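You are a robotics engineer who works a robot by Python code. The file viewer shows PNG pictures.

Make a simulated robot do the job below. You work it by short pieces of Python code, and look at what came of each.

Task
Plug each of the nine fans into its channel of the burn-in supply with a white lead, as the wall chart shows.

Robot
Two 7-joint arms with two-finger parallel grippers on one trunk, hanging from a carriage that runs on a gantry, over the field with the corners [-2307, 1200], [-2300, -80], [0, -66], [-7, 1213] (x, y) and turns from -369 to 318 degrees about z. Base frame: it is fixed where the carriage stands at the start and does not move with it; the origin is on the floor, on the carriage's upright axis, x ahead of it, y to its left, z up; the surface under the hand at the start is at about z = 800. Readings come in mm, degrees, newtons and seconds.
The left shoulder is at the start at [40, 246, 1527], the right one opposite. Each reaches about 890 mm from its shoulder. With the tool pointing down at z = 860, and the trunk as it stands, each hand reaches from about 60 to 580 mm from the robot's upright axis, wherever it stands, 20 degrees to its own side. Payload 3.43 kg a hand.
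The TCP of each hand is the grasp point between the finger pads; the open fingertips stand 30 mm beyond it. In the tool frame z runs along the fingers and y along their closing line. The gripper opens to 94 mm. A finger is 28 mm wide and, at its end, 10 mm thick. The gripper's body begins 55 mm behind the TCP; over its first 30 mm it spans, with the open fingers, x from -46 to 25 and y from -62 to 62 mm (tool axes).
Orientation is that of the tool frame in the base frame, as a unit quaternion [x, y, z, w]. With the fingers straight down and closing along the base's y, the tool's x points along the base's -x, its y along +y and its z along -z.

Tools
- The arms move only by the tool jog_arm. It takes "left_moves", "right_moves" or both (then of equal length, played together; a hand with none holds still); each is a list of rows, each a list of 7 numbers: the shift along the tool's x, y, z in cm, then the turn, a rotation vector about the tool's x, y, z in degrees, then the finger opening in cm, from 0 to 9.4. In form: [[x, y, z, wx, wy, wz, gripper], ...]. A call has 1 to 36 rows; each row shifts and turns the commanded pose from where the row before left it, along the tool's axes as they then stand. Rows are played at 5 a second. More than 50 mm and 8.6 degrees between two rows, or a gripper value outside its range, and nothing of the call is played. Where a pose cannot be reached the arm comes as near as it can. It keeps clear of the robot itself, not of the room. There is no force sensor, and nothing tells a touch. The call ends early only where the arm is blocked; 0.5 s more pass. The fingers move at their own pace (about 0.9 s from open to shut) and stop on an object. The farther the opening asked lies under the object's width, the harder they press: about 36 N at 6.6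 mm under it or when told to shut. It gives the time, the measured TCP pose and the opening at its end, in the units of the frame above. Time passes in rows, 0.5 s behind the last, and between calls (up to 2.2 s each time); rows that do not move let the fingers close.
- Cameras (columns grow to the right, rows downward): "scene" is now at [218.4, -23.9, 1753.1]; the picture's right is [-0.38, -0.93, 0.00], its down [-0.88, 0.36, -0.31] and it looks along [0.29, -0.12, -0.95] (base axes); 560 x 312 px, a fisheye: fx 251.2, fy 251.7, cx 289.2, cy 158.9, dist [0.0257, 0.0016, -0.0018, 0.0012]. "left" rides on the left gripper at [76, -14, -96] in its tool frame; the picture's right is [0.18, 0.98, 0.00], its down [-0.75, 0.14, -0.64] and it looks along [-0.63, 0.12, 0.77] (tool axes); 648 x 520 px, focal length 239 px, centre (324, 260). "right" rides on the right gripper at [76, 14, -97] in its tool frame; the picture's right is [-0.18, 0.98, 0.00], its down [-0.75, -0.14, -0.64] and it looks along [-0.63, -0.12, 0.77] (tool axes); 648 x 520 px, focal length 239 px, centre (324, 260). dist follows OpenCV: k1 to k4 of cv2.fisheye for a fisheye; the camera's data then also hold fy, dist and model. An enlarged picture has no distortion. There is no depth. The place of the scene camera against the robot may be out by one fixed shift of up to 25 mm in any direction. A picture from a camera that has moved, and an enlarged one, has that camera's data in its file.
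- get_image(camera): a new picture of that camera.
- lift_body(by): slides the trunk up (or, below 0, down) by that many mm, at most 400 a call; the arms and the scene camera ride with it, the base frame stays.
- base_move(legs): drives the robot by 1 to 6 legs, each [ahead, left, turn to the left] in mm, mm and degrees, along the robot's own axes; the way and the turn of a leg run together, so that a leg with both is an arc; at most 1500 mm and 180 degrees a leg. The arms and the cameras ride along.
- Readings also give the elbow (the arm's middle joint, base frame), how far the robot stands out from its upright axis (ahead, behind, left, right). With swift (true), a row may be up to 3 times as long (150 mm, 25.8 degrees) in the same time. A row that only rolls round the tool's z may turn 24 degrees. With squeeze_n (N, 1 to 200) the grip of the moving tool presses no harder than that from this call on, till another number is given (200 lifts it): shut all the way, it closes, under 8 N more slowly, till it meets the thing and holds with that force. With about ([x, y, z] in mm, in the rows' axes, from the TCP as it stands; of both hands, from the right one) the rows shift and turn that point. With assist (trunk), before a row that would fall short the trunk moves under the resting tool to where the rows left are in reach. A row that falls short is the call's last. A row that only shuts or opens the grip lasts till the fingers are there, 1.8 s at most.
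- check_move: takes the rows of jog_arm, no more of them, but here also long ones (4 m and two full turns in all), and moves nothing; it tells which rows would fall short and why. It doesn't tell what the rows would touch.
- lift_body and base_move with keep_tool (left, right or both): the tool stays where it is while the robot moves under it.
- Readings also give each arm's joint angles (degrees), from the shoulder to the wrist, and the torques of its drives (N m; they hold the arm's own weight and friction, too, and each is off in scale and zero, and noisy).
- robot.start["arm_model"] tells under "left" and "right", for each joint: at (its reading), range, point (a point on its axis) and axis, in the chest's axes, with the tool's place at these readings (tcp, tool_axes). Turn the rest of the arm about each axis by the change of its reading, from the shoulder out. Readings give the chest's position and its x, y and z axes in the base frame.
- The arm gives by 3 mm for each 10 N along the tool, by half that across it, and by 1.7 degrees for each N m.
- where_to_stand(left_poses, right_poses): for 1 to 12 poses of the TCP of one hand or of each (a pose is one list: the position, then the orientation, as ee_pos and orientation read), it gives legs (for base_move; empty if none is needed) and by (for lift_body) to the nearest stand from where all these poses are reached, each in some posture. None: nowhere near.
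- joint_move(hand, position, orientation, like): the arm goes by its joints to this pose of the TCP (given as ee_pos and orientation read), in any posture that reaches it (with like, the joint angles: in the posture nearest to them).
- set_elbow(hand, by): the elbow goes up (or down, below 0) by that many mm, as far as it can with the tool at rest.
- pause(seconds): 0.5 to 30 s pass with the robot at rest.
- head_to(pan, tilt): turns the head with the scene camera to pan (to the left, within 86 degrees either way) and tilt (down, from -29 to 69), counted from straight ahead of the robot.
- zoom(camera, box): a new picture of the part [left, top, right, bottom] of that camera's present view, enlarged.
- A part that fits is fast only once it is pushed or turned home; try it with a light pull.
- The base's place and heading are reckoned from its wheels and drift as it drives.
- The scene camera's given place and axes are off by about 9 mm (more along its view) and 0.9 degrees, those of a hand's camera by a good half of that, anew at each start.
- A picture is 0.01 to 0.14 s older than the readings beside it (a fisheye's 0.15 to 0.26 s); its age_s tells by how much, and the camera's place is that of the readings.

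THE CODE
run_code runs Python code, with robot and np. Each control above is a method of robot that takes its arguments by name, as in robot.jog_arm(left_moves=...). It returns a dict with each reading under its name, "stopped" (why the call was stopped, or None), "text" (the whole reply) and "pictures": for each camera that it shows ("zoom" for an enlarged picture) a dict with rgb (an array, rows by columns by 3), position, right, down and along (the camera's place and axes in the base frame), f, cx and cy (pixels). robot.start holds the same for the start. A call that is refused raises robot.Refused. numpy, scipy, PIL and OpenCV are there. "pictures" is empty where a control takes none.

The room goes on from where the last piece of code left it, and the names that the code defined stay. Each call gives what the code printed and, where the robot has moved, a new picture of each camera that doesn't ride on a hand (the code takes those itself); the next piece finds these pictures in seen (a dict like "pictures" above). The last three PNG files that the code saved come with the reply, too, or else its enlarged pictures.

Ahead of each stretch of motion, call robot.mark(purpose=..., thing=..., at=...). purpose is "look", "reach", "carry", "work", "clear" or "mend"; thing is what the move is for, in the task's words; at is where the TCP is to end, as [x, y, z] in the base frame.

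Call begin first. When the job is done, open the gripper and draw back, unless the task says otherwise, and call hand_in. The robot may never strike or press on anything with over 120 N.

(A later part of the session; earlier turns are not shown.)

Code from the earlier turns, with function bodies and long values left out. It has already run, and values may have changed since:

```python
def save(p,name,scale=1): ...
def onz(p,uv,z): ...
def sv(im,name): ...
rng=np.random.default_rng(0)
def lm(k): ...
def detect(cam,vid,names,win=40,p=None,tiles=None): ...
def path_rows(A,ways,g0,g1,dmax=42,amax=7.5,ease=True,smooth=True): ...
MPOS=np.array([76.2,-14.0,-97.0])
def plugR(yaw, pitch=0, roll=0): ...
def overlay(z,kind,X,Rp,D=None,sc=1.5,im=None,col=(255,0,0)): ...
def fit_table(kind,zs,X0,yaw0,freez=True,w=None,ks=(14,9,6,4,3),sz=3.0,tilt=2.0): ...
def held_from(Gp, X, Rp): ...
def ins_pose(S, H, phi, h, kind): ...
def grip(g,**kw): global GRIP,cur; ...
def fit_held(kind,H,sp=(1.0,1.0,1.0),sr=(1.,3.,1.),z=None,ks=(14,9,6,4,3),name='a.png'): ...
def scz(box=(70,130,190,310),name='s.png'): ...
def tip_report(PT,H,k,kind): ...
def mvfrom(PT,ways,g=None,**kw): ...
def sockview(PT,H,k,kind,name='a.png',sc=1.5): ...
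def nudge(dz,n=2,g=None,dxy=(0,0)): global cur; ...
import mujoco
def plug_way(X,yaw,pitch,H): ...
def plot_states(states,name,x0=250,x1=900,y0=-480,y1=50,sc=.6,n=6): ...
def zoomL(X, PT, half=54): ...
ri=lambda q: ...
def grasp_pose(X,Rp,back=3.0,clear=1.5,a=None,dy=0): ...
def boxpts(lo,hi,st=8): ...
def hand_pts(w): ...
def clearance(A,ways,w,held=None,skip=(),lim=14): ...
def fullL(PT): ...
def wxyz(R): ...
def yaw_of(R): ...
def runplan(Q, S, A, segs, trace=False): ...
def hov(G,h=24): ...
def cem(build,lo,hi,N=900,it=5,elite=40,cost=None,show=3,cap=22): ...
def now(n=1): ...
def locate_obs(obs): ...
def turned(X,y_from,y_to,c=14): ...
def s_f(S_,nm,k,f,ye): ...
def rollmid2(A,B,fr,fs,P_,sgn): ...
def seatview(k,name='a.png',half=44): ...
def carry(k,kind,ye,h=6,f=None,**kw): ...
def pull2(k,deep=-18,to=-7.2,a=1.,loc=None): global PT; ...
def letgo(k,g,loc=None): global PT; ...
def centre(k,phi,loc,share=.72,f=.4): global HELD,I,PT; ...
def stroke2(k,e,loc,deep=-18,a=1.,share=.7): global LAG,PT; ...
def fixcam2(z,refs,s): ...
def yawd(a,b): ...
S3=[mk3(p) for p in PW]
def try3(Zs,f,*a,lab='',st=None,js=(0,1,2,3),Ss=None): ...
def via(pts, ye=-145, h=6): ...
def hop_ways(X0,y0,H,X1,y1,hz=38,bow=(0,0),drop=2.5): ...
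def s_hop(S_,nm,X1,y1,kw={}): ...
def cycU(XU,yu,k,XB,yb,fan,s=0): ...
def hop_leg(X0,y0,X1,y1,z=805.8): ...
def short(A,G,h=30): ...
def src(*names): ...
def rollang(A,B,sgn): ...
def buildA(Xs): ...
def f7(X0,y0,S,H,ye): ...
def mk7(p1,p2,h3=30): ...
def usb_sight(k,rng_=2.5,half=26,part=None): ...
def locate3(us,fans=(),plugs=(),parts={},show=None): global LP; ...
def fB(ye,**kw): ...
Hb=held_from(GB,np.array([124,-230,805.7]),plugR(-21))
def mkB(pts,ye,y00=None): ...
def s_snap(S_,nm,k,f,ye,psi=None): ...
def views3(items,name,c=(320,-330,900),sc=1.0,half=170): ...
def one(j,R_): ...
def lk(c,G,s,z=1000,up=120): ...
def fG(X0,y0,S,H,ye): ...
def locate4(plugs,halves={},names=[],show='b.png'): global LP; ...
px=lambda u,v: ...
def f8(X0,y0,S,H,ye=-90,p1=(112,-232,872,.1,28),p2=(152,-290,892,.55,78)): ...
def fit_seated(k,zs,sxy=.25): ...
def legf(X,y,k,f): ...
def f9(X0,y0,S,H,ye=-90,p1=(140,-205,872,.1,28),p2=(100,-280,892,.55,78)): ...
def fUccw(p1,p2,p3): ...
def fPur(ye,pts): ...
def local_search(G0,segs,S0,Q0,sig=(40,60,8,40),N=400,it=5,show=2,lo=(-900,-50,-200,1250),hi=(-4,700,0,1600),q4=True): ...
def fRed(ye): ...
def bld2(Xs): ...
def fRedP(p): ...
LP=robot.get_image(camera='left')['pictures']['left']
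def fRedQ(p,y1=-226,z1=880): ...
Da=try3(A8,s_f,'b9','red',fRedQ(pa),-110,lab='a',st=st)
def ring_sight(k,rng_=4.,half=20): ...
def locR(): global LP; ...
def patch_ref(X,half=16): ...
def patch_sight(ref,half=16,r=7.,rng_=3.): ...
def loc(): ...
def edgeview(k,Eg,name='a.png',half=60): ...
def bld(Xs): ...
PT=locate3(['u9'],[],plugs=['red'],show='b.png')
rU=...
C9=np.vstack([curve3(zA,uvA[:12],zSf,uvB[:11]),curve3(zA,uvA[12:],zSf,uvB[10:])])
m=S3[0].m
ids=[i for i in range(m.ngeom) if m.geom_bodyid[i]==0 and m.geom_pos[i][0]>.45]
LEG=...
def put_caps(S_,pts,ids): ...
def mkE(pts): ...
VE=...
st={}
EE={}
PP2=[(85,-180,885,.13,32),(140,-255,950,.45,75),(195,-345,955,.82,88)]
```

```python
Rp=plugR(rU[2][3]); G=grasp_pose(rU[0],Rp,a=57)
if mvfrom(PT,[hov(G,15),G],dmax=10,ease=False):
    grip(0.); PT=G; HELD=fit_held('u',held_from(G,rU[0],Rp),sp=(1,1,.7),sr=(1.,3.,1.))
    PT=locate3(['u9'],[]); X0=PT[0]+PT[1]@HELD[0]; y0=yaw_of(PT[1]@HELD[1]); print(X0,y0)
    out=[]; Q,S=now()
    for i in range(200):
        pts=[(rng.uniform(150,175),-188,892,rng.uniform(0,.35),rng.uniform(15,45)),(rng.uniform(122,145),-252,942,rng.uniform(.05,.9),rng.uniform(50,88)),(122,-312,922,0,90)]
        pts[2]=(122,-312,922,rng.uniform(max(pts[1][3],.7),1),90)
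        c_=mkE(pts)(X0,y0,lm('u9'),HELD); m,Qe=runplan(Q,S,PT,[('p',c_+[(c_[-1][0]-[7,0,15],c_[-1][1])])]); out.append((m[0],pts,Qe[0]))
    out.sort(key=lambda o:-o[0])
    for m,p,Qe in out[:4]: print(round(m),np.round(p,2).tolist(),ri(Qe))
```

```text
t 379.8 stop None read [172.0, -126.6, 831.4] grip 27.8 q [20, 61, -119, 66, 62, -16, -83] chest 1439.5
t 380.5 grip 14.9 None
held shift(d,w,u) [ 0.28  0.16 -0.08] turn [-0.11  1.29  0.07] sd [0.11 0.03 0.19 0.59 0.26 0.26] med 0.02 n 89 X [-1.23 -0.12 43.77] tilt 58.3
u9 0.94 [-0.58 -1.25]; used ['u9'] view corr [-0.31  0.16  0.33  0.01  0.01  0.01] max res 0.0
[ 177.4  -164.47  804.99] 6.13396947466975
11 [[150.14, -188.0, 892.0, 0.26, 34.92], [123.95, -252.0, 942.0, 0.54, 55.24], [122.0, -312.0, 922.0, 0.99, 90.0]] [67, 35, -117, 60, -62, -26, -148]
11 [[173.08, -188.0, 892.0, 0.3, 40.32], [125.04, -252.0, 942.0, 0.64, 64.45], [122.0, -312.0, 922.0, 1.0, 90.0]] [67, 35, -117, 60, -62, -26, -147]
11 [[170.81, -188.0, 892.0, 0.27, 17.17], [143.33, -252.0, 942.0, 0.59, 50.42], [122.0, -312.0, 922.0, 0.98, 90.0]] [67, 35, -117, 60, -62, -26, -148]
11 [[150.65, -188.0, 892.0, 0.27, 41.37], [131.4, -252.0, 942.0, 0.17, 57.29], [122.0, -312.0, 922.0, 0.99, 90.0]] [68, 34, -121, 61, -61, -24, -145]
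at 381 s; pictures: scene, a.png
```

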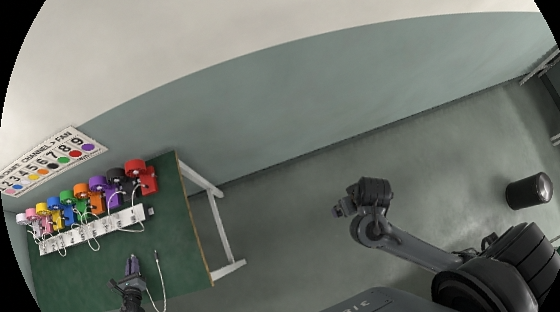

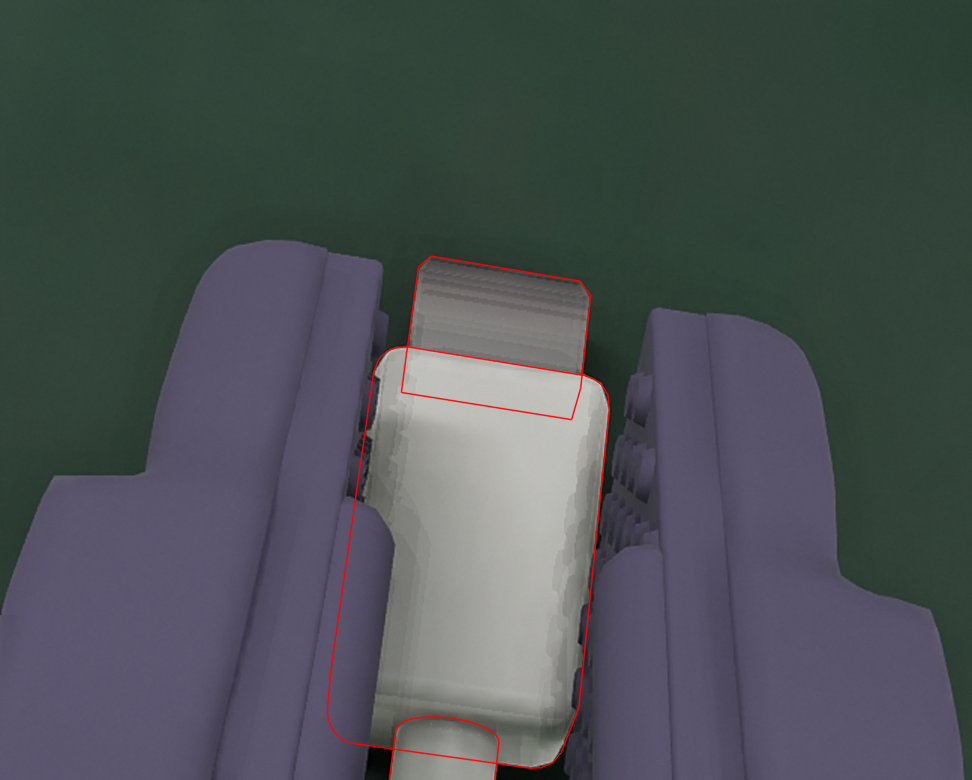

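```python
def cabledist(A,ways,C,w,held=None):
    C=np.asarray(C)[:,:3]; D=np.vstack([C[:-1]+(C[1:]-C[:-1])*t for t in np.linspace(0,1,6)])
    _,pl=path_rows(A,ways,0,0,dmax=8,amax=2.5,ease=False); HPn=hand_pts(w)
    if held is not None: HPn['plug']=held[0]+boxpts(np.array([-26,-7,-5.]),np.array([9,7,5.]),4)@held[1].T
    from scipy.spatial import cKDTree; T_=cKDTree(D); out={}
    for nm,pts in HPn.items(): out[nm]=[int(T_.query(P+pts@T.T)[0].min()) for P,T in pl][::max(1,len(pl)//16)]
    return out
pts=[(160,-186,895,.27,34),(128,-250,945,.6,62),(123,-314,925,.99,90)]
c=carry('u9','u',-90,f=mkE(pts))
for k_,v in cabledist(PT,c,C9[2:],15,HELD).items(): print(k_,v)
```

```text
y0 6.1 {('finger', 'bench'): (12.1, 0.0), ('plug', 'bench'): (9.9, 0.0), ('plug', 'strip'): (5.9, 0.98)}
margin 10 step 7 end [68, 37, -116, 63, -64, -27, -148]
every row is in reach
finger [102, 93, 84, 75, 67, 59, 49, 48, 54, 57, 60, 62, 61, 58, 43, 18]
body [136, 139, 141, 138, 132, 126, 124, 129, 136, 140, 144, 142, 128, 111, 90, 55]
cam [151, 154, 152, 149, 144, 144, 152, 165, 180, 172, 161, 144, 128, 113, 96, 69]
wrist [202, 205, 203, 200, 195, 192, 194, 199, 206, 210, 215, 202, 185, 168, 148, 114]
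plug [110, 97, 85, 74, 63, 53, 41, 34, 35, 38, 40, 44, 49, 53, 45, 28]
at 381 s; pictures: scene
```

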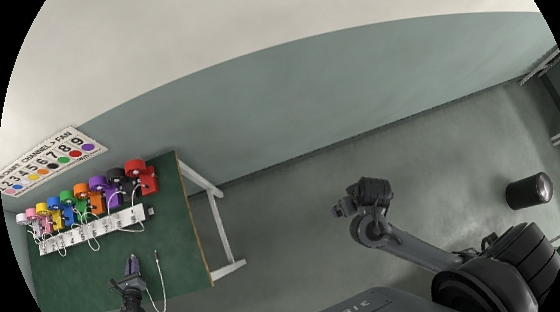

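```python
pts=[(160,-186,888,.27,34),(128,-250,932,.6,62),(123,-314,912,.99,90)]
c=carry('u9','u',-90,f=mkE(pts))
robot.mark(purpose='carry',thing='flat plug of a white lead to channel 9',at=c[-1][0].round(1).tolist())
if mvfrom(PT,c):
    PT=locate3(['u9'],['purple'],plugs=['red','black'],show='b.png'); H2=fit_held('u',HELD,sp=(.5,.5,.5),sr=(1,1.5,1),ks=(6,4,3),name=None); tip_report(PT,HELD,'u9','u'); tip_report(PT,H2,'u9','u'); sockview(PT,HELD,'u9','u'); save(LP,'l0.png',1.5); z=scz((80,160,210,300))
```

```text
y0 6.1 {('finger', 'bench'): (12.2, 0.0), ('plug', 'bench'): (9.9, 0.0), ('plug', 'strip'): (5.9, 0.98)}
margin 12 step 7 end [69, 37, -118, 63, -63, -26, -147]
every row is in reach
t 384.9 stop None read [93.7, -319.8, 891.1] grip 14.9 q [69, 37, -118, 63, -64, -26, -147] chest 1437.8
u9 0.82 [-2.02  0.96]; black score 3.04; used ['purple', 'u9', 'black'] view corr [-1.18  1.07  0.41 -0.06  0.02  0.  ] max res 1.0
held shift(d,w,u) [ 0.6   0.09 -0.77] turn [-0.7  -0.58 -0.72] sd [0.19 0.03 0.31 0.74 0.46 0.28] med 0.14 n 92 X [-1.57 -0.2  44.68] tilt 57.7
tip - socket [ 6.17 -0.42  5.97] axis [-0.3  0.3] yaw of width 0.2
tip - socket [ 6.85 -0.38  5.37] axis [-0.8  1. ] yaw of width 0.9
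at 385 s; pictures: scene, a.png, l0.png, s.png
```

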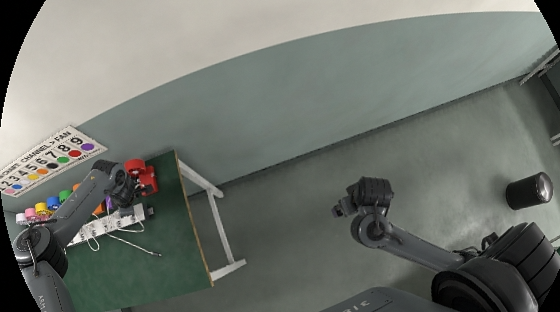

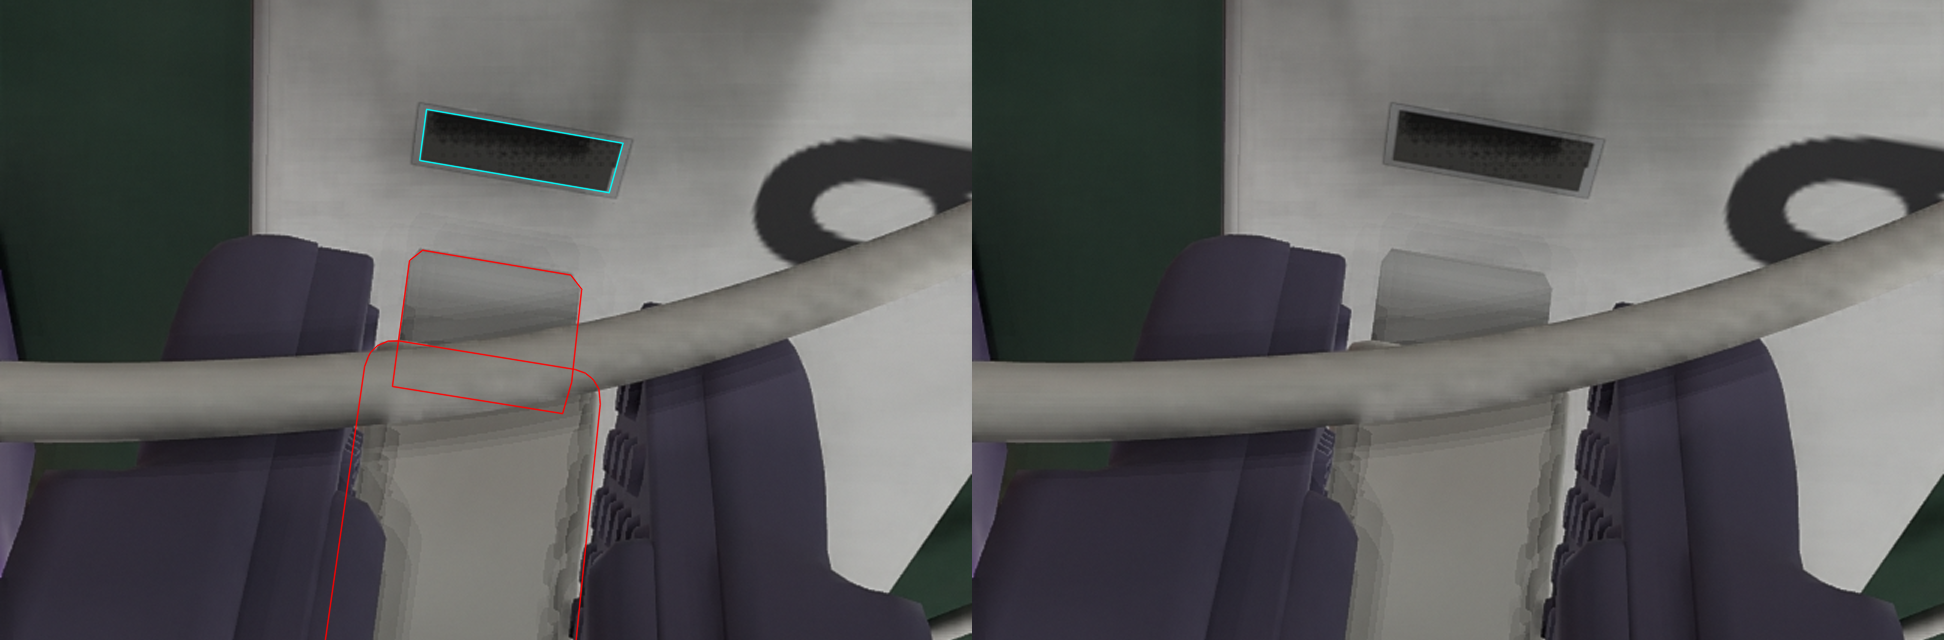

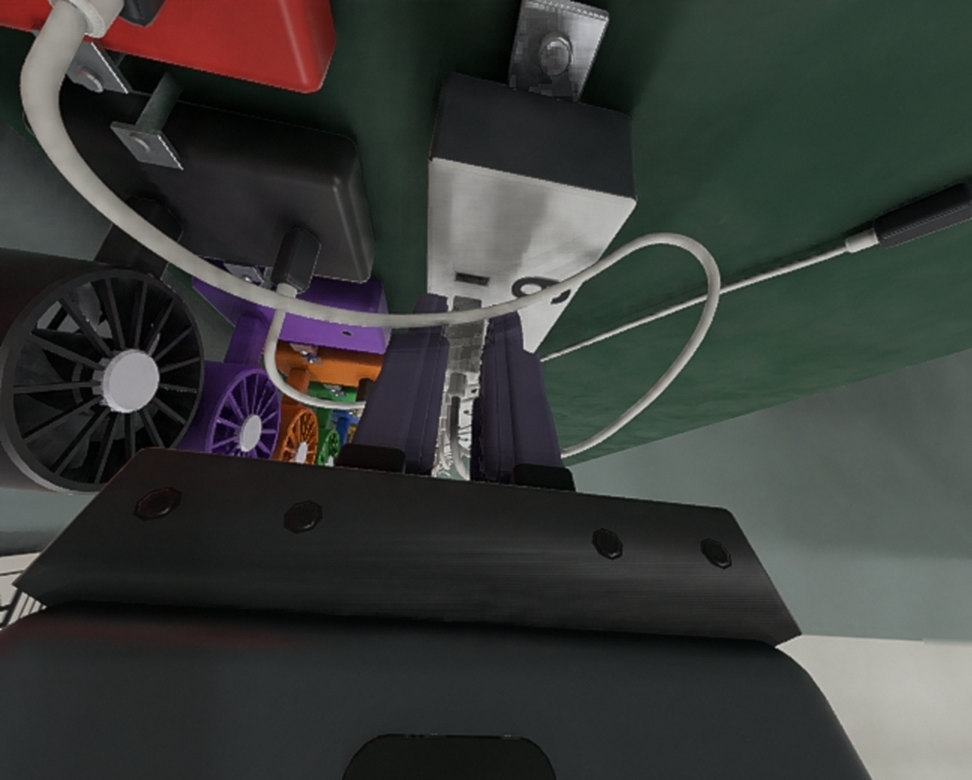

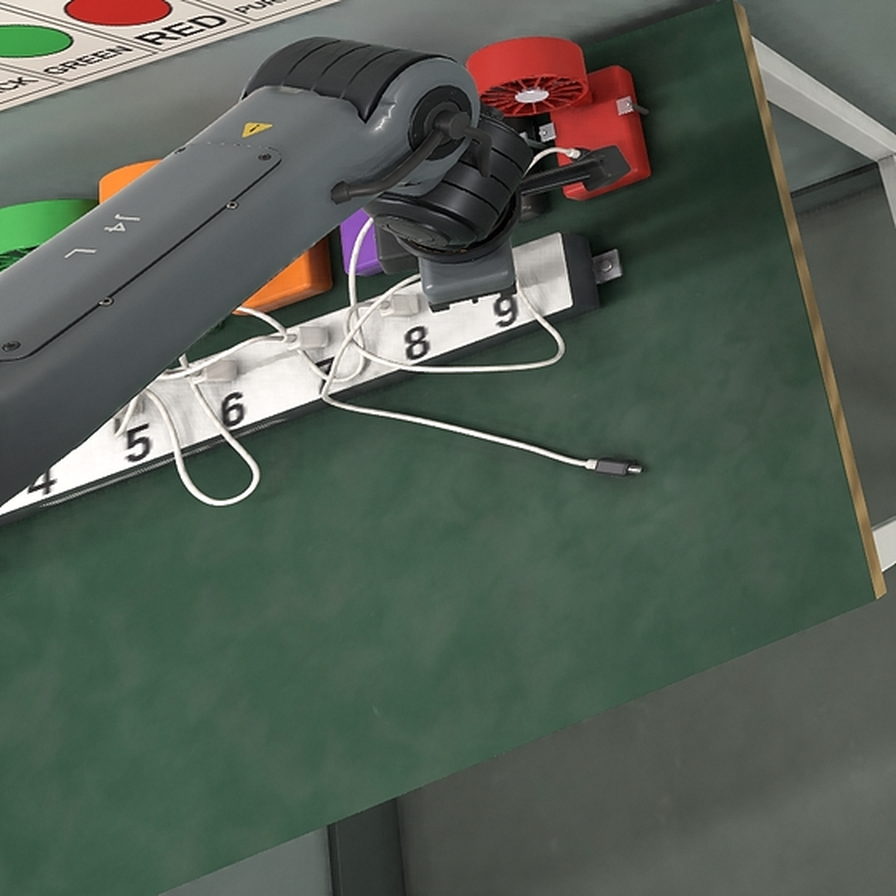

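```python
fl=fullL(PT); cA=onz(fl,np.array([431,160])/1.5,840.); cB_=onz(fl,np.array([636,200])/1.5,840.); print(cA,cB_)
RA=patch_ref(cA,half=26); RB_=patch_ref(cB_,half=26)
def loc(part=False):
    global LP
    LP=robot.get_image(camera='left')['pictures']['left']; obs={}; tl=[]
    for nm,R_ in (('A',RA),('B',RB_)):
        r=patch_sight(R_,half=32,r=5.,rng_=3.6); obs[nm]=r[0]; tl.append(r[1]); print(nm,round(r[2],2),r[3][:2].round(2),end='; ')
    g=detect('left','x',['purple'],win=24,p=LP); obs.update({k:(o[0],o[1]) for k,o in g.items()})
    if part: r=usb_sight('u9'); obs['u9']=r[0]; print('u9',round(r[2],2),end=' ')
    return locate_obs(obs)
Pn=loc(); print((Pn[0]+Pn[1]@HELD[0])-(PT[0]+PT[1]@HELD[0]))
e=centre('u9',0,loc,share=.85)
```

```text
[  63.02 -337.93  840.  ] [  61.65 -277.48  840.  ]
A 1.0 [-1.56  1.08]; B 1.0 [-1.56  0.48]; used ['A', 'B', 'purple'] view corr [-1.1   0.89  0.44 -0.01  0.04 -0.02] max res 0.2
[ 0.02  0.03 -0.08]
tip - socket [ 6.44 -0.4   5.73] axis [-0.5  0.6] yaw of width 0.5
t 385.7 stop None read [90.2, -317.8, 887.2] grip 14.9 q [68, 36, -118, 64, -63, -27, -146] chest 1437.7
A 0.99 [-0.96  0.24]; B 1.0 [-0.84  0.12]; used ['A', 'B'] view corr [-0.31  0.37  0.53  0.01  0.    0.02] max res 0.2
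tip - socket [2.32 0.41 1.52] axis [ 0.1 -0.2] yaw of width -0.2
at 386 s; pictures: scene, a.png
```

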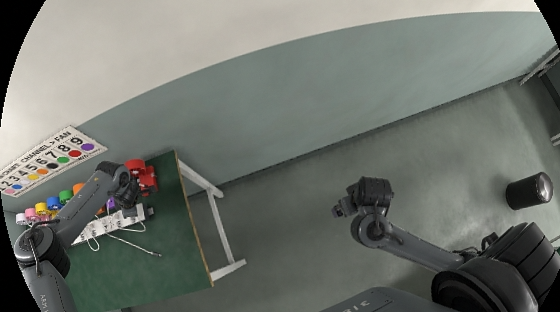

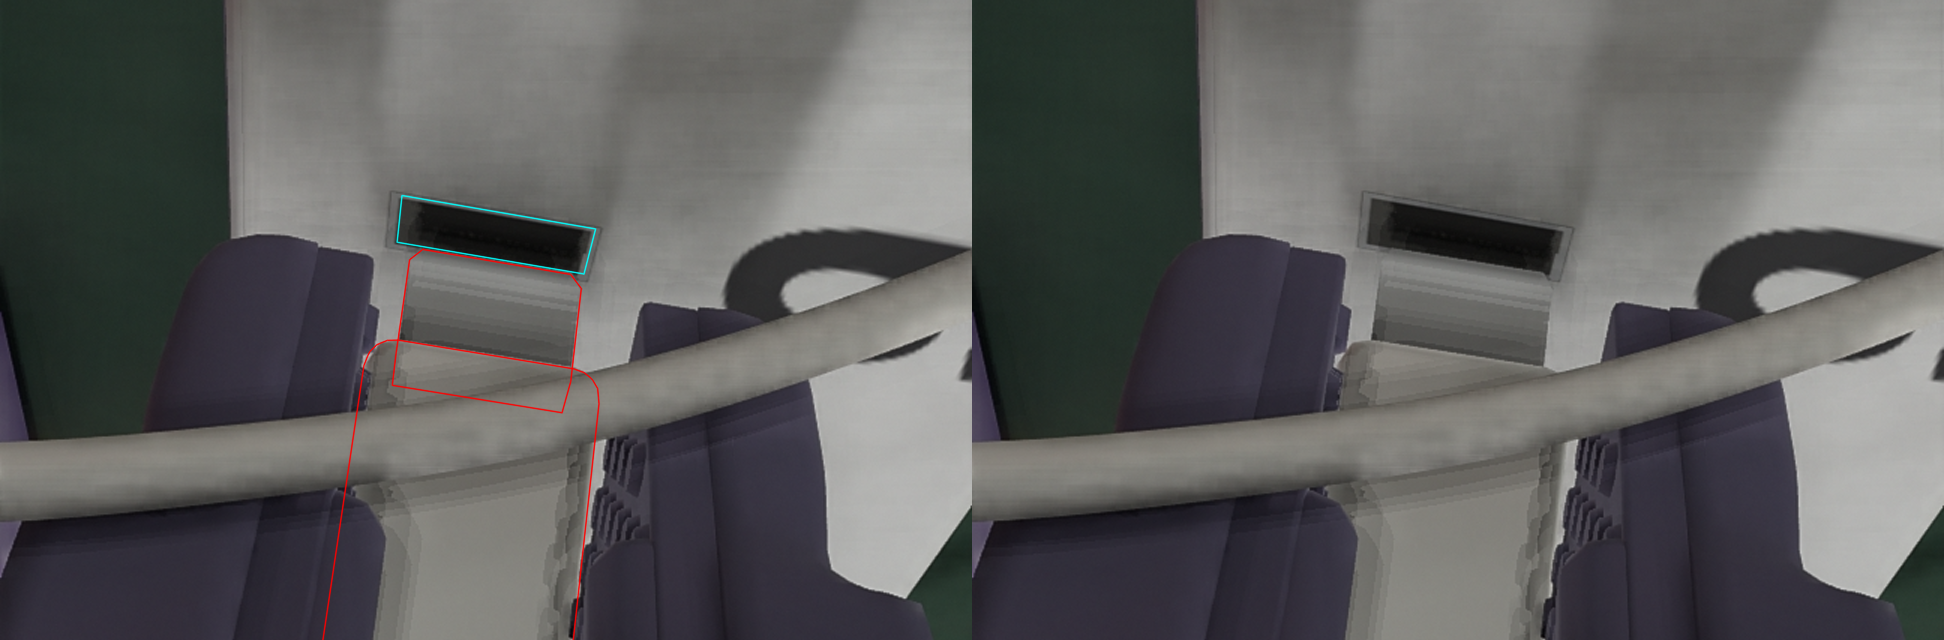

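```python
nudge(0.0,n=1,dxy=(-2.2,-0.3))
PT=loc(); e=tip_report(PT,HELD,'u9','u'); sockview(PT,HELD,'u9','u')
```

```text
t 386.2 stop None read [87.7, -317.8, 887.2] grip 14.9 torq [20.33, 1.63, 7.68, -1.28, -1.0, -0.55, -0.16]
A 0.99 [-1.92  1.32]; B 1.0 [-1.8   1.08]; used ['A', 'B'] view corr [-1.43  0.62  1.03  0.02  0.02  0.02] max res 0.3
tip - socket [-0.32 -0.06  1.54] axis [ 0.1 -0.3] yaw of width -0.1
at 386 s; pictures: scene, a.png
```

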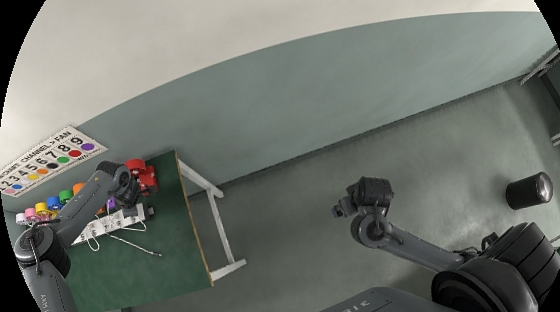

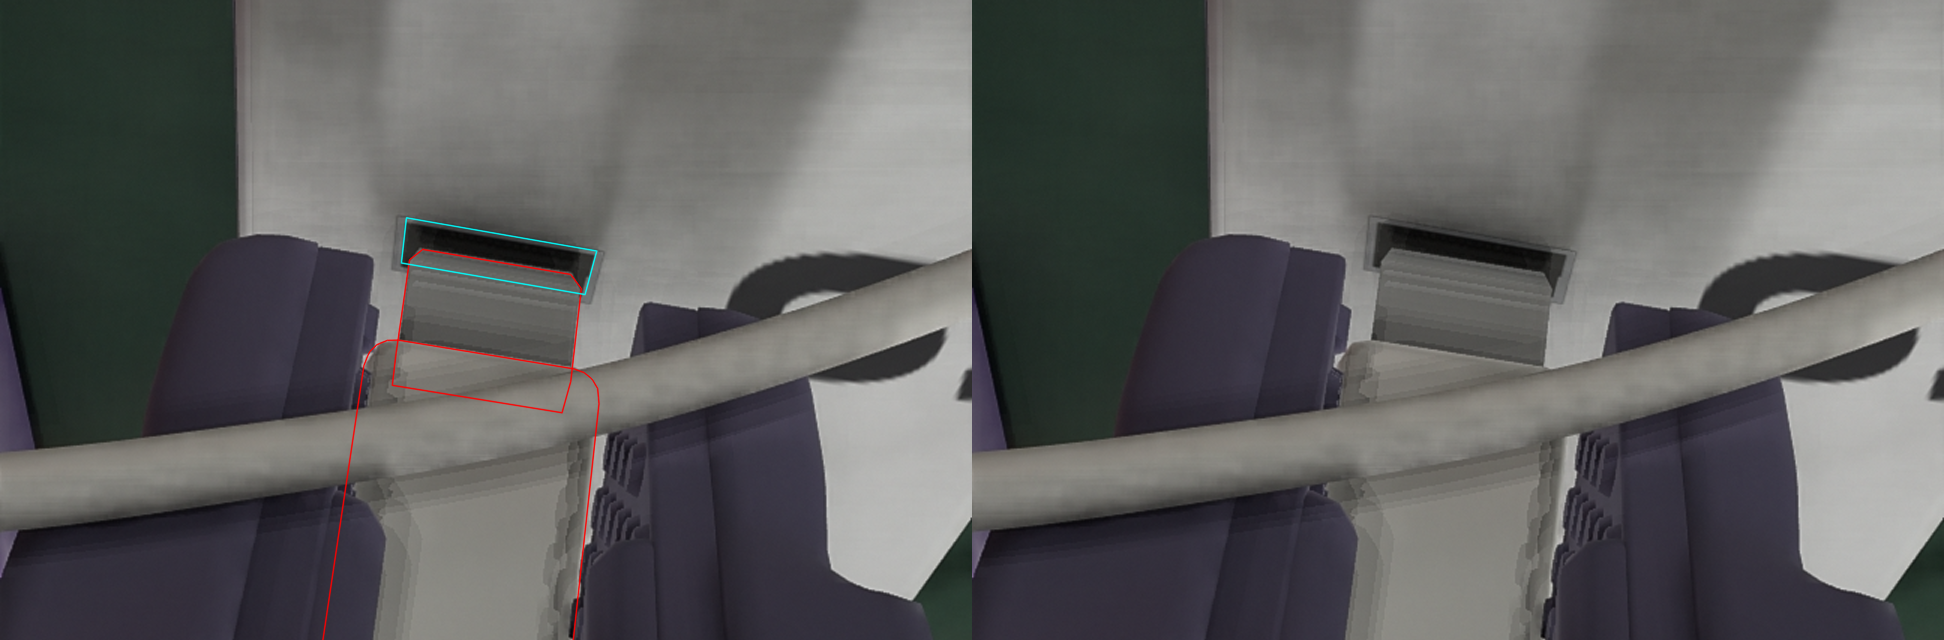

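```python
e=stroke2('u9',np.array([-.35,-.05,1.3]),loc,a=1.0); save(LP,'l0.png',1.5)
```

```text
t 387.5 stop None read [87.6, -318.7, 874.9] grip 14.9 q [67, 34, -118, 60, -63, -27, -146] chest 1437.9
[11.99, 0.34, 5.0, -1.07, 2.5, 1.31, -0.06]
A 0.99 [-2.76  0.36]; B 1.0 [-2.4  -0.36]; used ['A', 'B', 'purple'] view corr [-0.61  1.12  1.35  0.04 -0.12  0.05] max res 0.7
tip - socket [ 0.62 -0.2  -9.1 ] axis [1.1 0.2] yaw of width 0.1
at 387 s; pictures: scene, a.png, l0.png
```

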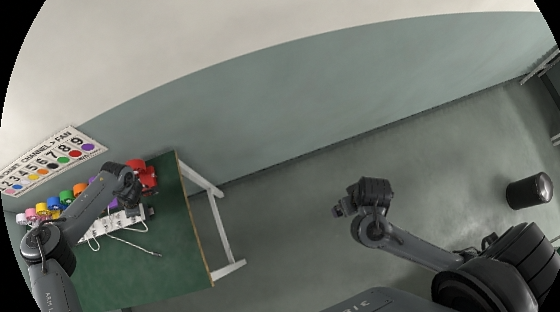

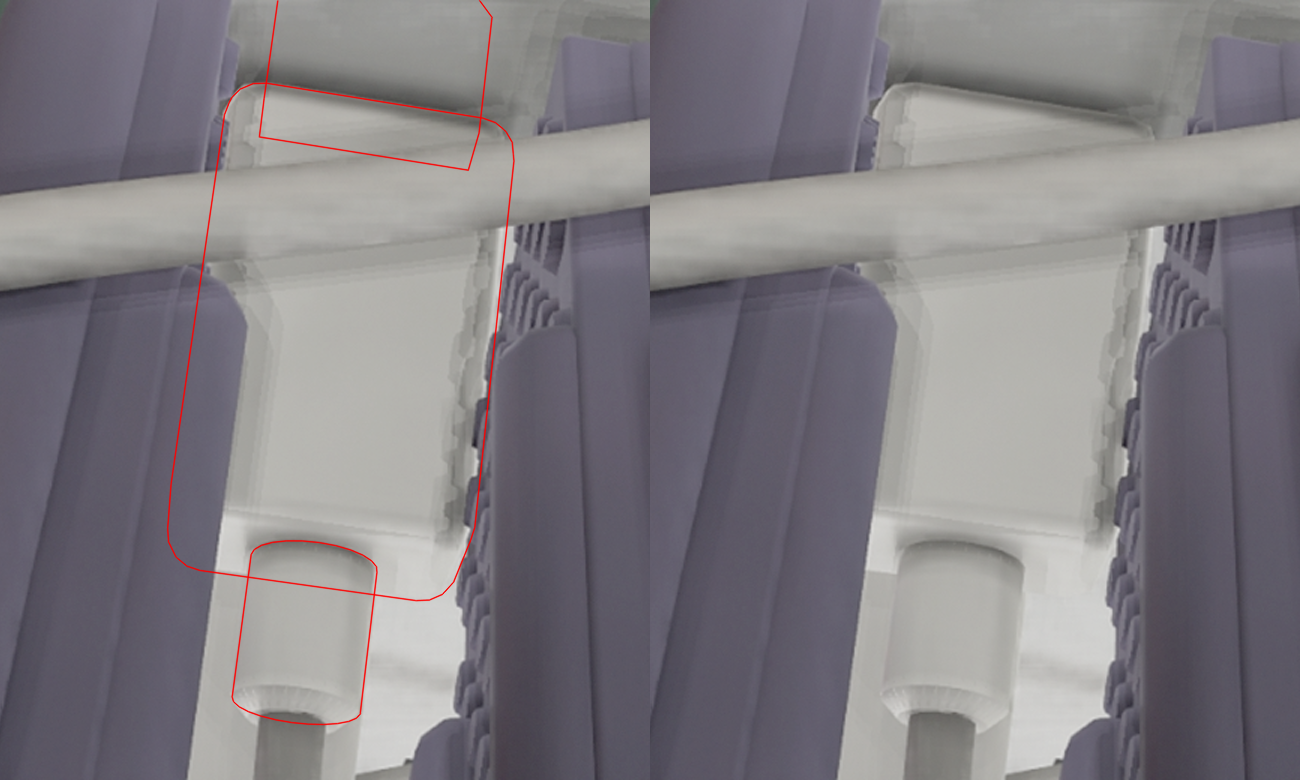

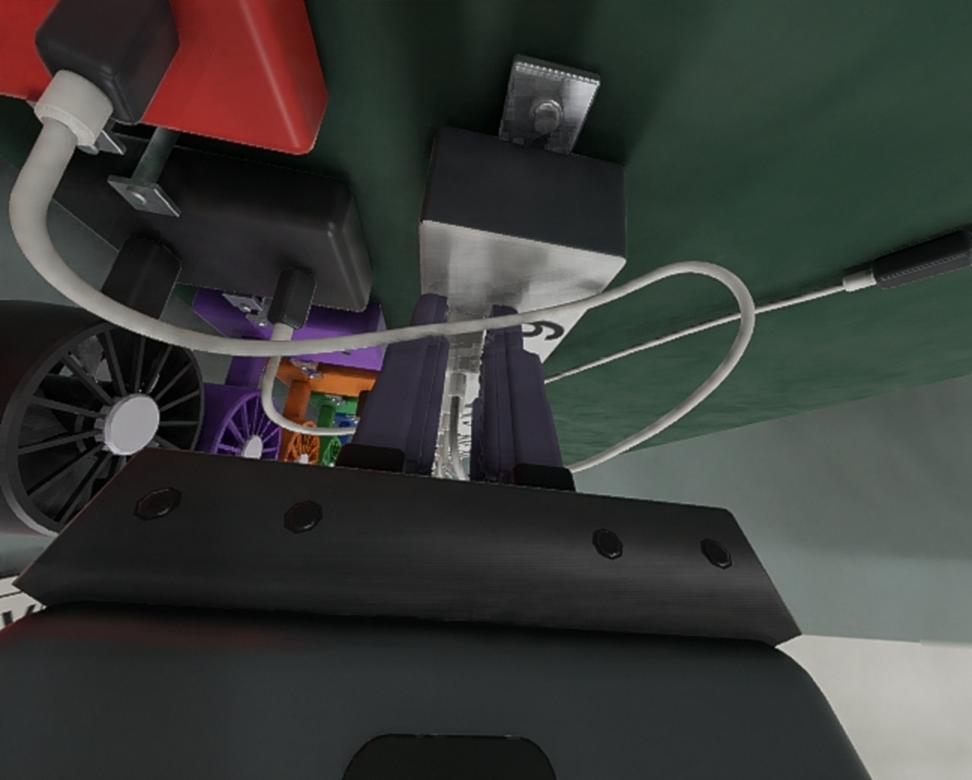

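```python
e=pull2('u9',a=1.0,to=-8.0,loc=loc)
if e[2]<-8.7:
    letgo('u9',2.4,loc=loc); zS=scz((100,205,175,280))
else: seatview('u9')
```

```text
t 388.1 stop None read [87.4, -318.4, 876.4] grip 14.9 torq [21.18, 1.77, 8.54, -1.66, -1.24, -0.23, -0.15]
rose 1.5
A 0.99 [-2.76  1.44]; B 1.0 [-2.76 -0.12]; used ['A', 'B', 'purple'] view corr [-1.39  1.62  0.33 -0.   -0.06 -0.01] max res 0.9
tip - socket [ 0.52 -0.23 -9.13] axis [ 0.  -0.3] yaw of width -0.2
t 388.9 grip 24.0 None
sprang 2.7
A 0.99 [-3.6   0.96]; B 1.0 [-3.48 -0.36]; used ['A', 'B', 'purple'] view corr [-1.09  1.89  1.23 -0.01 -0.02 -0.02] max res 0.5
at 389 s; pictures: scene, a.png, l0.png, s.png
```

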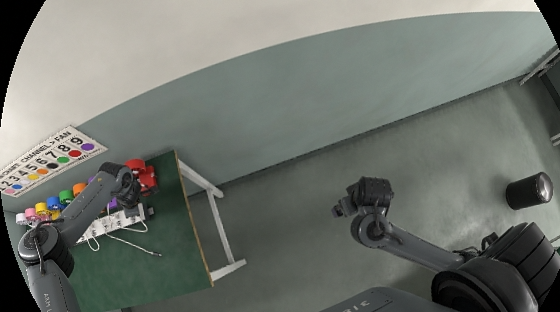

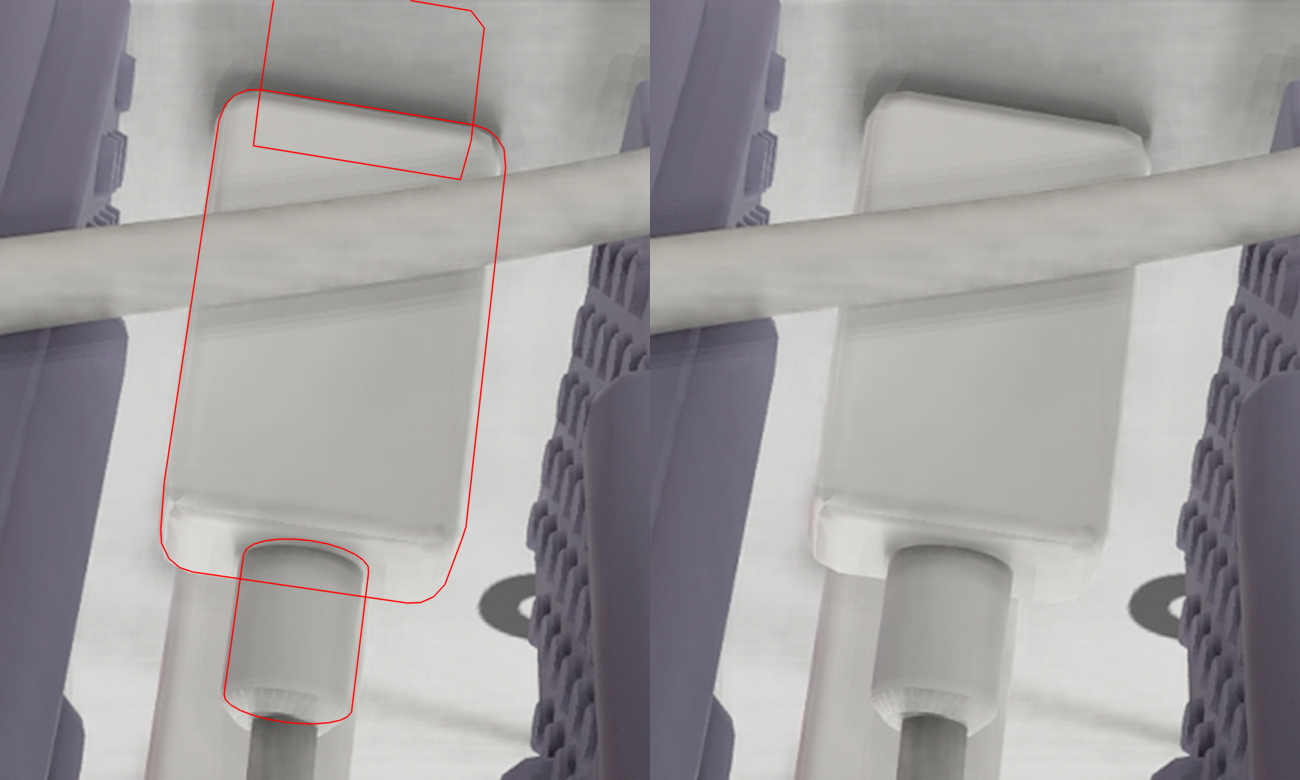

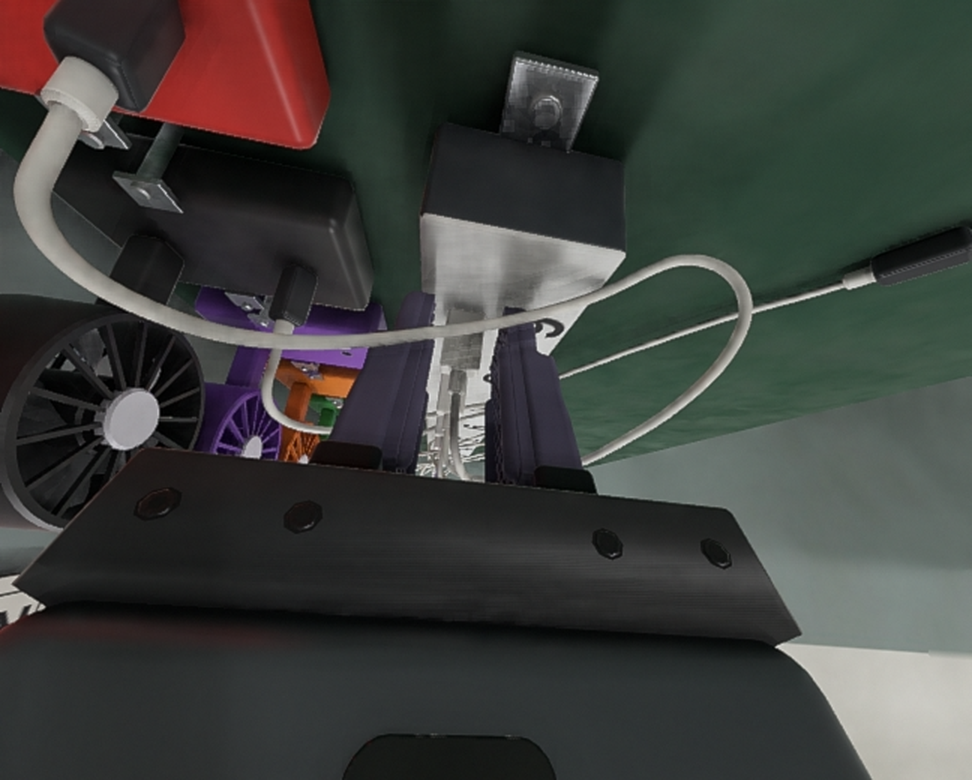

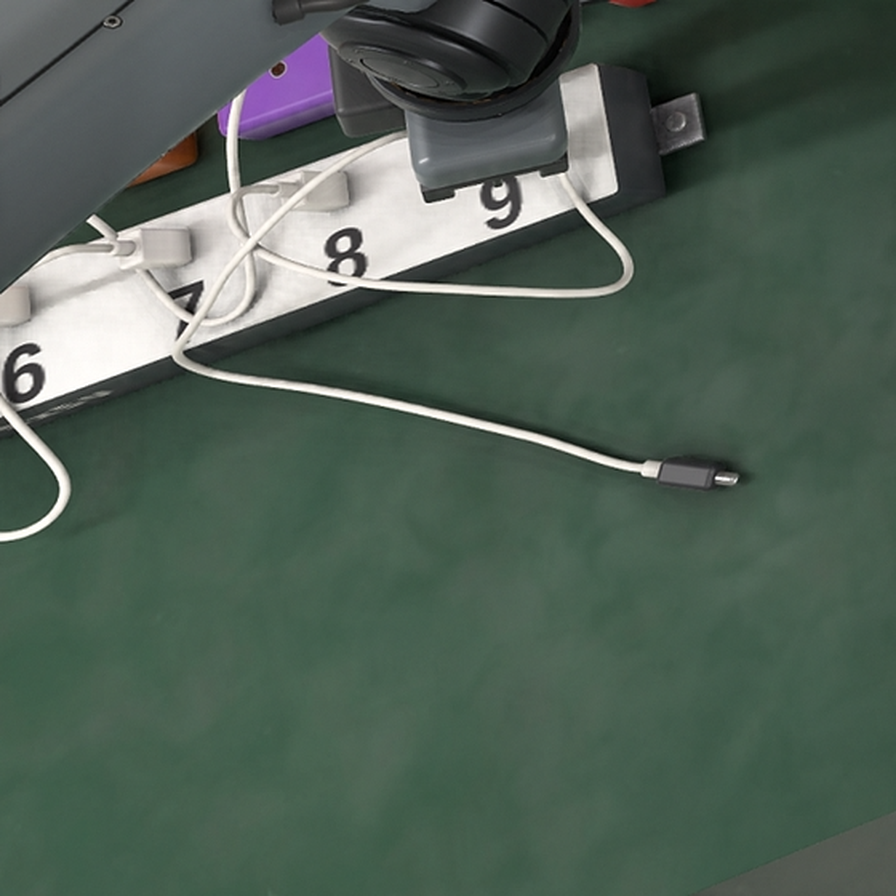

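```python
fx=fixcam2(zS,[((277,69),lm('purple')),((618,192),cB_),((596,65),cA),((121,248),lm('u7')+[0,0,31]),((290,190),lm('u8')+[0,0,31])],1.6); zSf=fx(zS)
Xf=onz(zSf,np.array([714,477])/1.6,806.); Xr=onz(zSf,np.array([643,468])/1.6,806.); print(Xf,Xr,yawd(Xf,Xr))
z=zoomL(Xf+(Xr-Xf)*.6,PT,60)
r=fit_table('b',[z],Xf,yawd(Xf,Xr),sz=.3); sv(overlay(z,'b',r[0],r[1]),'a.png')
```

```text
fix [-3.5 -4.9 19.6  1.1  0.9  0.5] [ 1.   0.4  1.9 -2.8  0.3  2.5  1.2 -1.1 -4.3  1.1]
[  59.96 -141.57  806.  ] [  89.94 -156.53  806.  ] -116.51406182411442
b plug [  59.58 -141.33  805.73 -117.71    0.31    0.72] table 799.66 med 0.27 n 153
at 389 s; pictures: a.png
```

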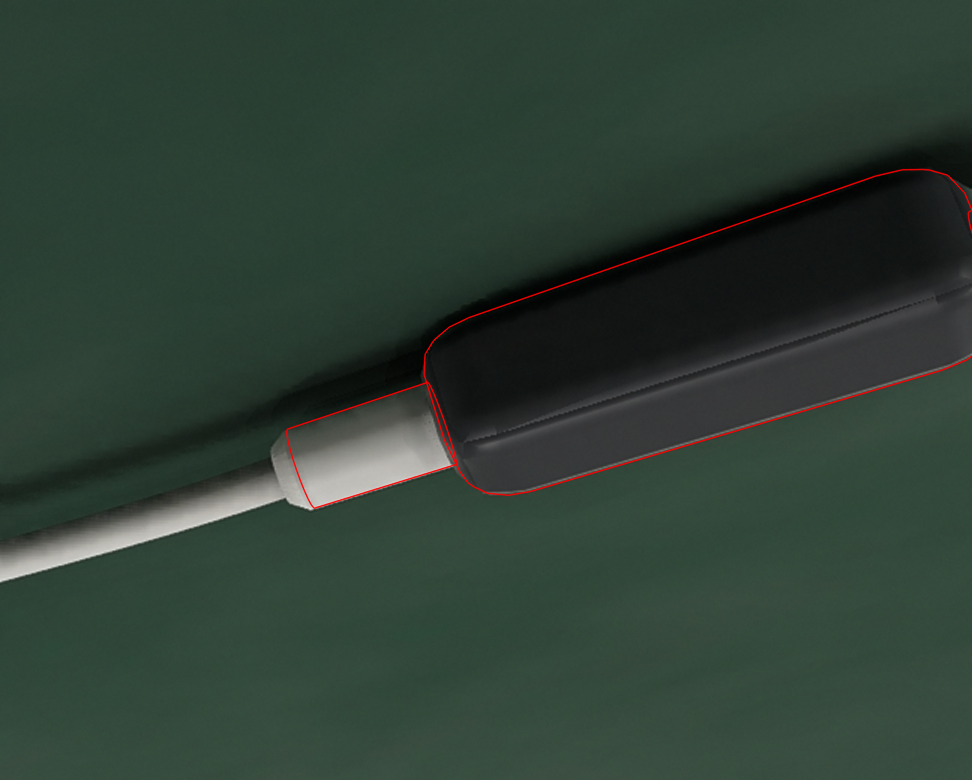

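```python
XB7=r[0].copy(); YB7=r[2][3]
for ph in (35,40,45,50,55,60,70):
    A=ins_pose(lm('purple'),Hb,ph,40,'b'); B=ins_pose(lm('purple'),Hb,ph,-9.4,'b')
    print(ph,ri(B[0]+B[1]@MPOS),{k:v[0] for k,v in clearance(A,[B],20,lim=26).items() if k[1] not in('fan',)})
for ps,a_ in ((-117.7,57),(-109,57),(-109,54),(-106,54)):
    Gt=grasp_pose(turned(XB7,YB7,ps),plugR(ps),a=a_); print(ps,a_,{k:min(v) for k,v in cabledist(hov(Gt,60),[Gt],C9[2:],22).items()},clearance(hov(Gt),[Gt],22,lim=30))
    pc=(C9[10:,:3]-Gt[0])@Gt[1]; print(np.round(pc[3:10]).astype(int).tolist())
```

```text
35 [90, -324, 902] {('finger', 'head'): 20.4, ('body', 'head'): 7.7, ('finger', 'strip'): 17.8, ('cam', 'u9'): 9.2, ('finger', 'u8'): 18.6, ('body', 'u8'): 17.7}
40 [96, -313, 902] {('finger', 'head'): 21.3, ('body', 'head'): 13.2, ('finger', 'strip'): 17.2, ('finger', 'u8'): 16.5, ('cam', 'u9'): 8.2, ('body', 'u8'): 17.2}
45 [104, -303, 902] {('finger', 'head'): 22.2, ('finger', 'strip'): 16.7, ('finger', 'u8'): 15.4, ('body', 'head'): 19.0, ('cam', 'u9'): 9.1, ('body', 'u8'): 17.2}
50 [112, -294, 902] {('finger', 'head'): 23.3, ('finger', 'strip'): 16.2, ('finger', 'u8'): 16.5, ('body', 'head'): 24.9, ('cam', 'u9'): 11.3, ('body', 'u8'): 17.2}
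55 [121, -285, 902] {('finger', 'head'): 24.6, ('finger', 'strip'): 16.1, ('finger', 'u8'): 19.4, ('cam', 'u9'): 19.2, ('body', 'u8'): 17.2}
60 [130, -278, 902] {('finger', 'head'): 25.9, ('finger', 'strip'): 16.2, ('finger', 'u8'): 19.4, ('body', 'u8'): 17.2}
70 [151, -265, 902] {('finger', 'strip'): 16.9, ('finger', 'u8'): 21.9, ('body', 'u7'): 23.3, ('body', 'u8'): 17.2}
-117.7 57 {'finger': 38, 'body': 0, 'cam': 59, 'wrist': 13} {('finger', 'bench'): (1.5, 0.67), ('body', 'bench'): (21.2, 0.67), ('body', 'strip'): (27.4, 0.67)}
[[-1, -75, -34], [6, -70, -44], [12, -67, -63], [14, -64, -84], [10, -61, -108], [2, -62, -134], [-10, -68, -154]]
-109 57 {'finger': 49, 'body': 13, 'cam': 67, 'wrist': 33} {('finger', 'bench'): (1.5, 0.67), ('body', 'bench'): (21.2, 0.67)}
[[5, -82, -24], [12, -78, -35], [18, -76, -54], [20, -76, -75], [16, -76, -99], [8, -81, -125], [-3, -91, -144]]
-109 54 {'finger': 49, 'body': 13, 'cam': 71, 'wrist': 32} {('finger', 'bench'): (1.5, 0.67), ('body', 'bench'): (25.8, 0.67)}
[[3, -82, -24], [9, -78, -35], [14, -76, -55], [15, -76, -76], [10, -76, -100], [0, -81, -124], [-12, -91, -143]]
-106 54 {'finger': 53, 'body': 17, 'cam': 73, 'wrist': 39} {('finger', 'bench'): (1.5, 0.67), ('body', 'bench'): (25.8, 0.67)}
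[[6, -84, -20], [11, -80, -32], [17, -79, -52], [17, -80, -73], [12, -81, -96], [3, -87, -121], [-9, -98, -139]]
at 389 s; pictures: none, as the robot has not moved
```

```python
PSH=-109; XT=turned(XB7,YB7,PSH)
def fP(ye,pts):
    def f(X0,y0,S,H,ye_=None):
        X0=np.asarray(X0,float); E=np.r_[S[:2],S[2]+9.36]; Y=lambda t:y0+(ye-y0)*t
        return [plug_way(X0+[0,3,26],Y(.01),4,H)]+[plug_way(p[:3],Y(p[3]),p[4],H) for p in pts]+[plug_way(E+[1,-2,85],Y(1),90,H),plug_way(E+[0,0,36],ye,90,H),plug_way(E+[0,0,6],ye,90,H)]
    return f
PP3=[(85,-160,890,.1,32),(150,-245,955,.45,72),(203,-350,958,.85,90)]
GF,cF=legf(XT,PSH,'purple',fP(-147,PP3)); print(clearance(GF,cF[:-1],11))
W0=(PT[0]-PT[1][:,2]*26+[0,0,12],PT[1]); W=(PT[0]-PT[1][:,2]*44+[0,0,60],PT[1])
print(rollang(W,GF,0))
res={}
for sh in (0,.25,.5):
    M=rollmid2(W,hov(GF),sh,sh,np.array([85,-200,985.]),0); M2=rollmid2(W,hov(GF),.85,.9,np.array([95,-152,925.]),0)
    def bld(Xs):
        Q,S=now(len(Xs))
        m,Q,tr=runplan(Q,S,PT,[('p',[W0,W,M]),('b',Xs[:,:4]),('e',Xs[:,4]),('p',[M2,hov(GF),GF]),('p',cF)],True)
        return np.minimum(m,Q[:,3]-26),Q,tr
    print(sh); res[sh]=cem(bld,[-150,50,-165,1400,-80],[-6,400,-115,1580,80],N=300,it=4,show=2,cost=lambda X:abs(X[:,4])/40); print([ri(q) for q in res[sh][1]])
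```

```text
{('finger', 'bench'): (11.6, 0.0)}
(np.float64(25.5063789389211), np.float64(87.61755589388495))
0
[-10, 219, -127, 1435, 1] [3, -1, 99, -1, 7] end [73, 55, -139, 91, -37, -42, -162]
[-6, 165, -150, 1476, 0] [3, -1, 99, 5, 0] end [45, 71, -133, 97, -19, -51, -153]
[[78, 57, -117, 105, -81, -37, -126], [80, 39, -123, 111, -85, -10, -67], [80, 39, -123, 111, -85, -10, -67], [39, 60, -128, 81, 32, 32, -137], [73, 55, -139, 91, -37, -42, -162]]
0.25
[-20, 146, -131, 1504, 1] [6, 14, 99, 18, 9] end [55, 54, -134, 89, -28, -50, -159]
[-13, 177, -131, 1493, 1] [6, 14, 99, 19, 7] end [57, 56, -132, 87, -30, -47, -162]
[[79, 68, -112, 101, -70, -17, -153], [61, 61, -116, 121, -61, -30, -87], [61, 61, -116, 121, -61, -30, -87], [16, 51, -118, 67, 43, 30, -137], [55, 54, -134, 89, -28, -50, -159]]
0.5
[-27, 113, -116, 1513, 0] [0, 3, 99, 17, 8] end [58, 41, -134, 84, -33, -50, -163]
[-34, 96, -124, 1546, 1] [0, 3, 99, 21, 5] end [51, 42, -137, 82, -27, -51, -157]
[[77, 70, -109, 90, -66, 9, -173], [57, 62, -112, 119, -40, -22, -122], [57, 62, -112, 119, -40, -22, -122], [23, 47, -113, 69, 18, 34, -152], [58, 41, -134, 84, -33, -50, -163]]
at 389 s; pictures: none, as the robot has not moved
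```

```python
best=[]
for pts in ([(85,-160,890,.1,32),(150,-245,955,.45,72),(203,-350,958,.85,90)],
            [(85,-160,890,-.3,35),(150,-245,955,-.3,80),(203,-350,958,.7,90)],
            [(85,-160,890,.4,25),(150,-245,955,1,60),(203,-350,958,1,90)]):
    GF,cF=legf(XT,PSH,'purple',fP(-145,pts))
    S_,Q_,m_=local_search(GF,[('p',cF)],(-8,224,-146,1470),[13,58,-110,64,42,40,-133],N=250,it=5,hi=(-6,700,0,1600)); best.append((m_[0],pts,S_[0],Q_[0]))
    print('z fixed'); local_search(GF,[('p',cF)],(-8,224,-146,1440),[13,58,-110,64,42,40,-133],N=250,it=4,hi=(-6,700,0,1440),show=1)
```

```text
[14] [-6, 167, -133, 1488] [18, 54, -118, 72, 42, 29, -136] [[55, 58, -130, 90, -33, -49, -157]]
   [14] [-6, 159, -129, 1497] [20, 52, -116, 70, 35, 31, -139] [[57, 52, -131, 87, -34, -48, -156]]
z fixed
   [13] [-6, 305, -162, 1403] [-34, 65, -73, 68, 66, 35, -118] [[-49, 93, -40, 93, -13, -32, -157]]
   [13] [-8, 351, -156, 1338] [-9, 80, -99, 79, 68, 34, -115] [[-46, 107, -40, 95, -17, -24, -154]]
   [13] [-6, 357, -157, 1334] [-8, 80, -102, 78, 71, 33, -112] [[-44, 107, -43, 95, -16, -23, -154]]
z fixed
   [14] [-13, 360, -156, 1340] [-9, 80, -98, 76, 68, 35, -112] [[-47, 106, -39, 93, -17, -23, -155]]
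   [13] [-6, 188, -126, 1448] [34, 59, -124, 82, 30, 30, -141] [[68, 54, -134, 92, -40, -46, -158]]
   [13] [-6, 185, -124, 1465] [31, 56, -119, 78, 26, 32, -142] [[65, 50, -133, 88, -39, -45, -159]]
z fixed
   [14] [-6, 289, -165, 1405] [-37, 62, -73, 68, 68, 34, -119] [[-43, 92, -51, 95, -10, -34, -155]]
at 389 s; pictures: none, as the robot has not moved
```

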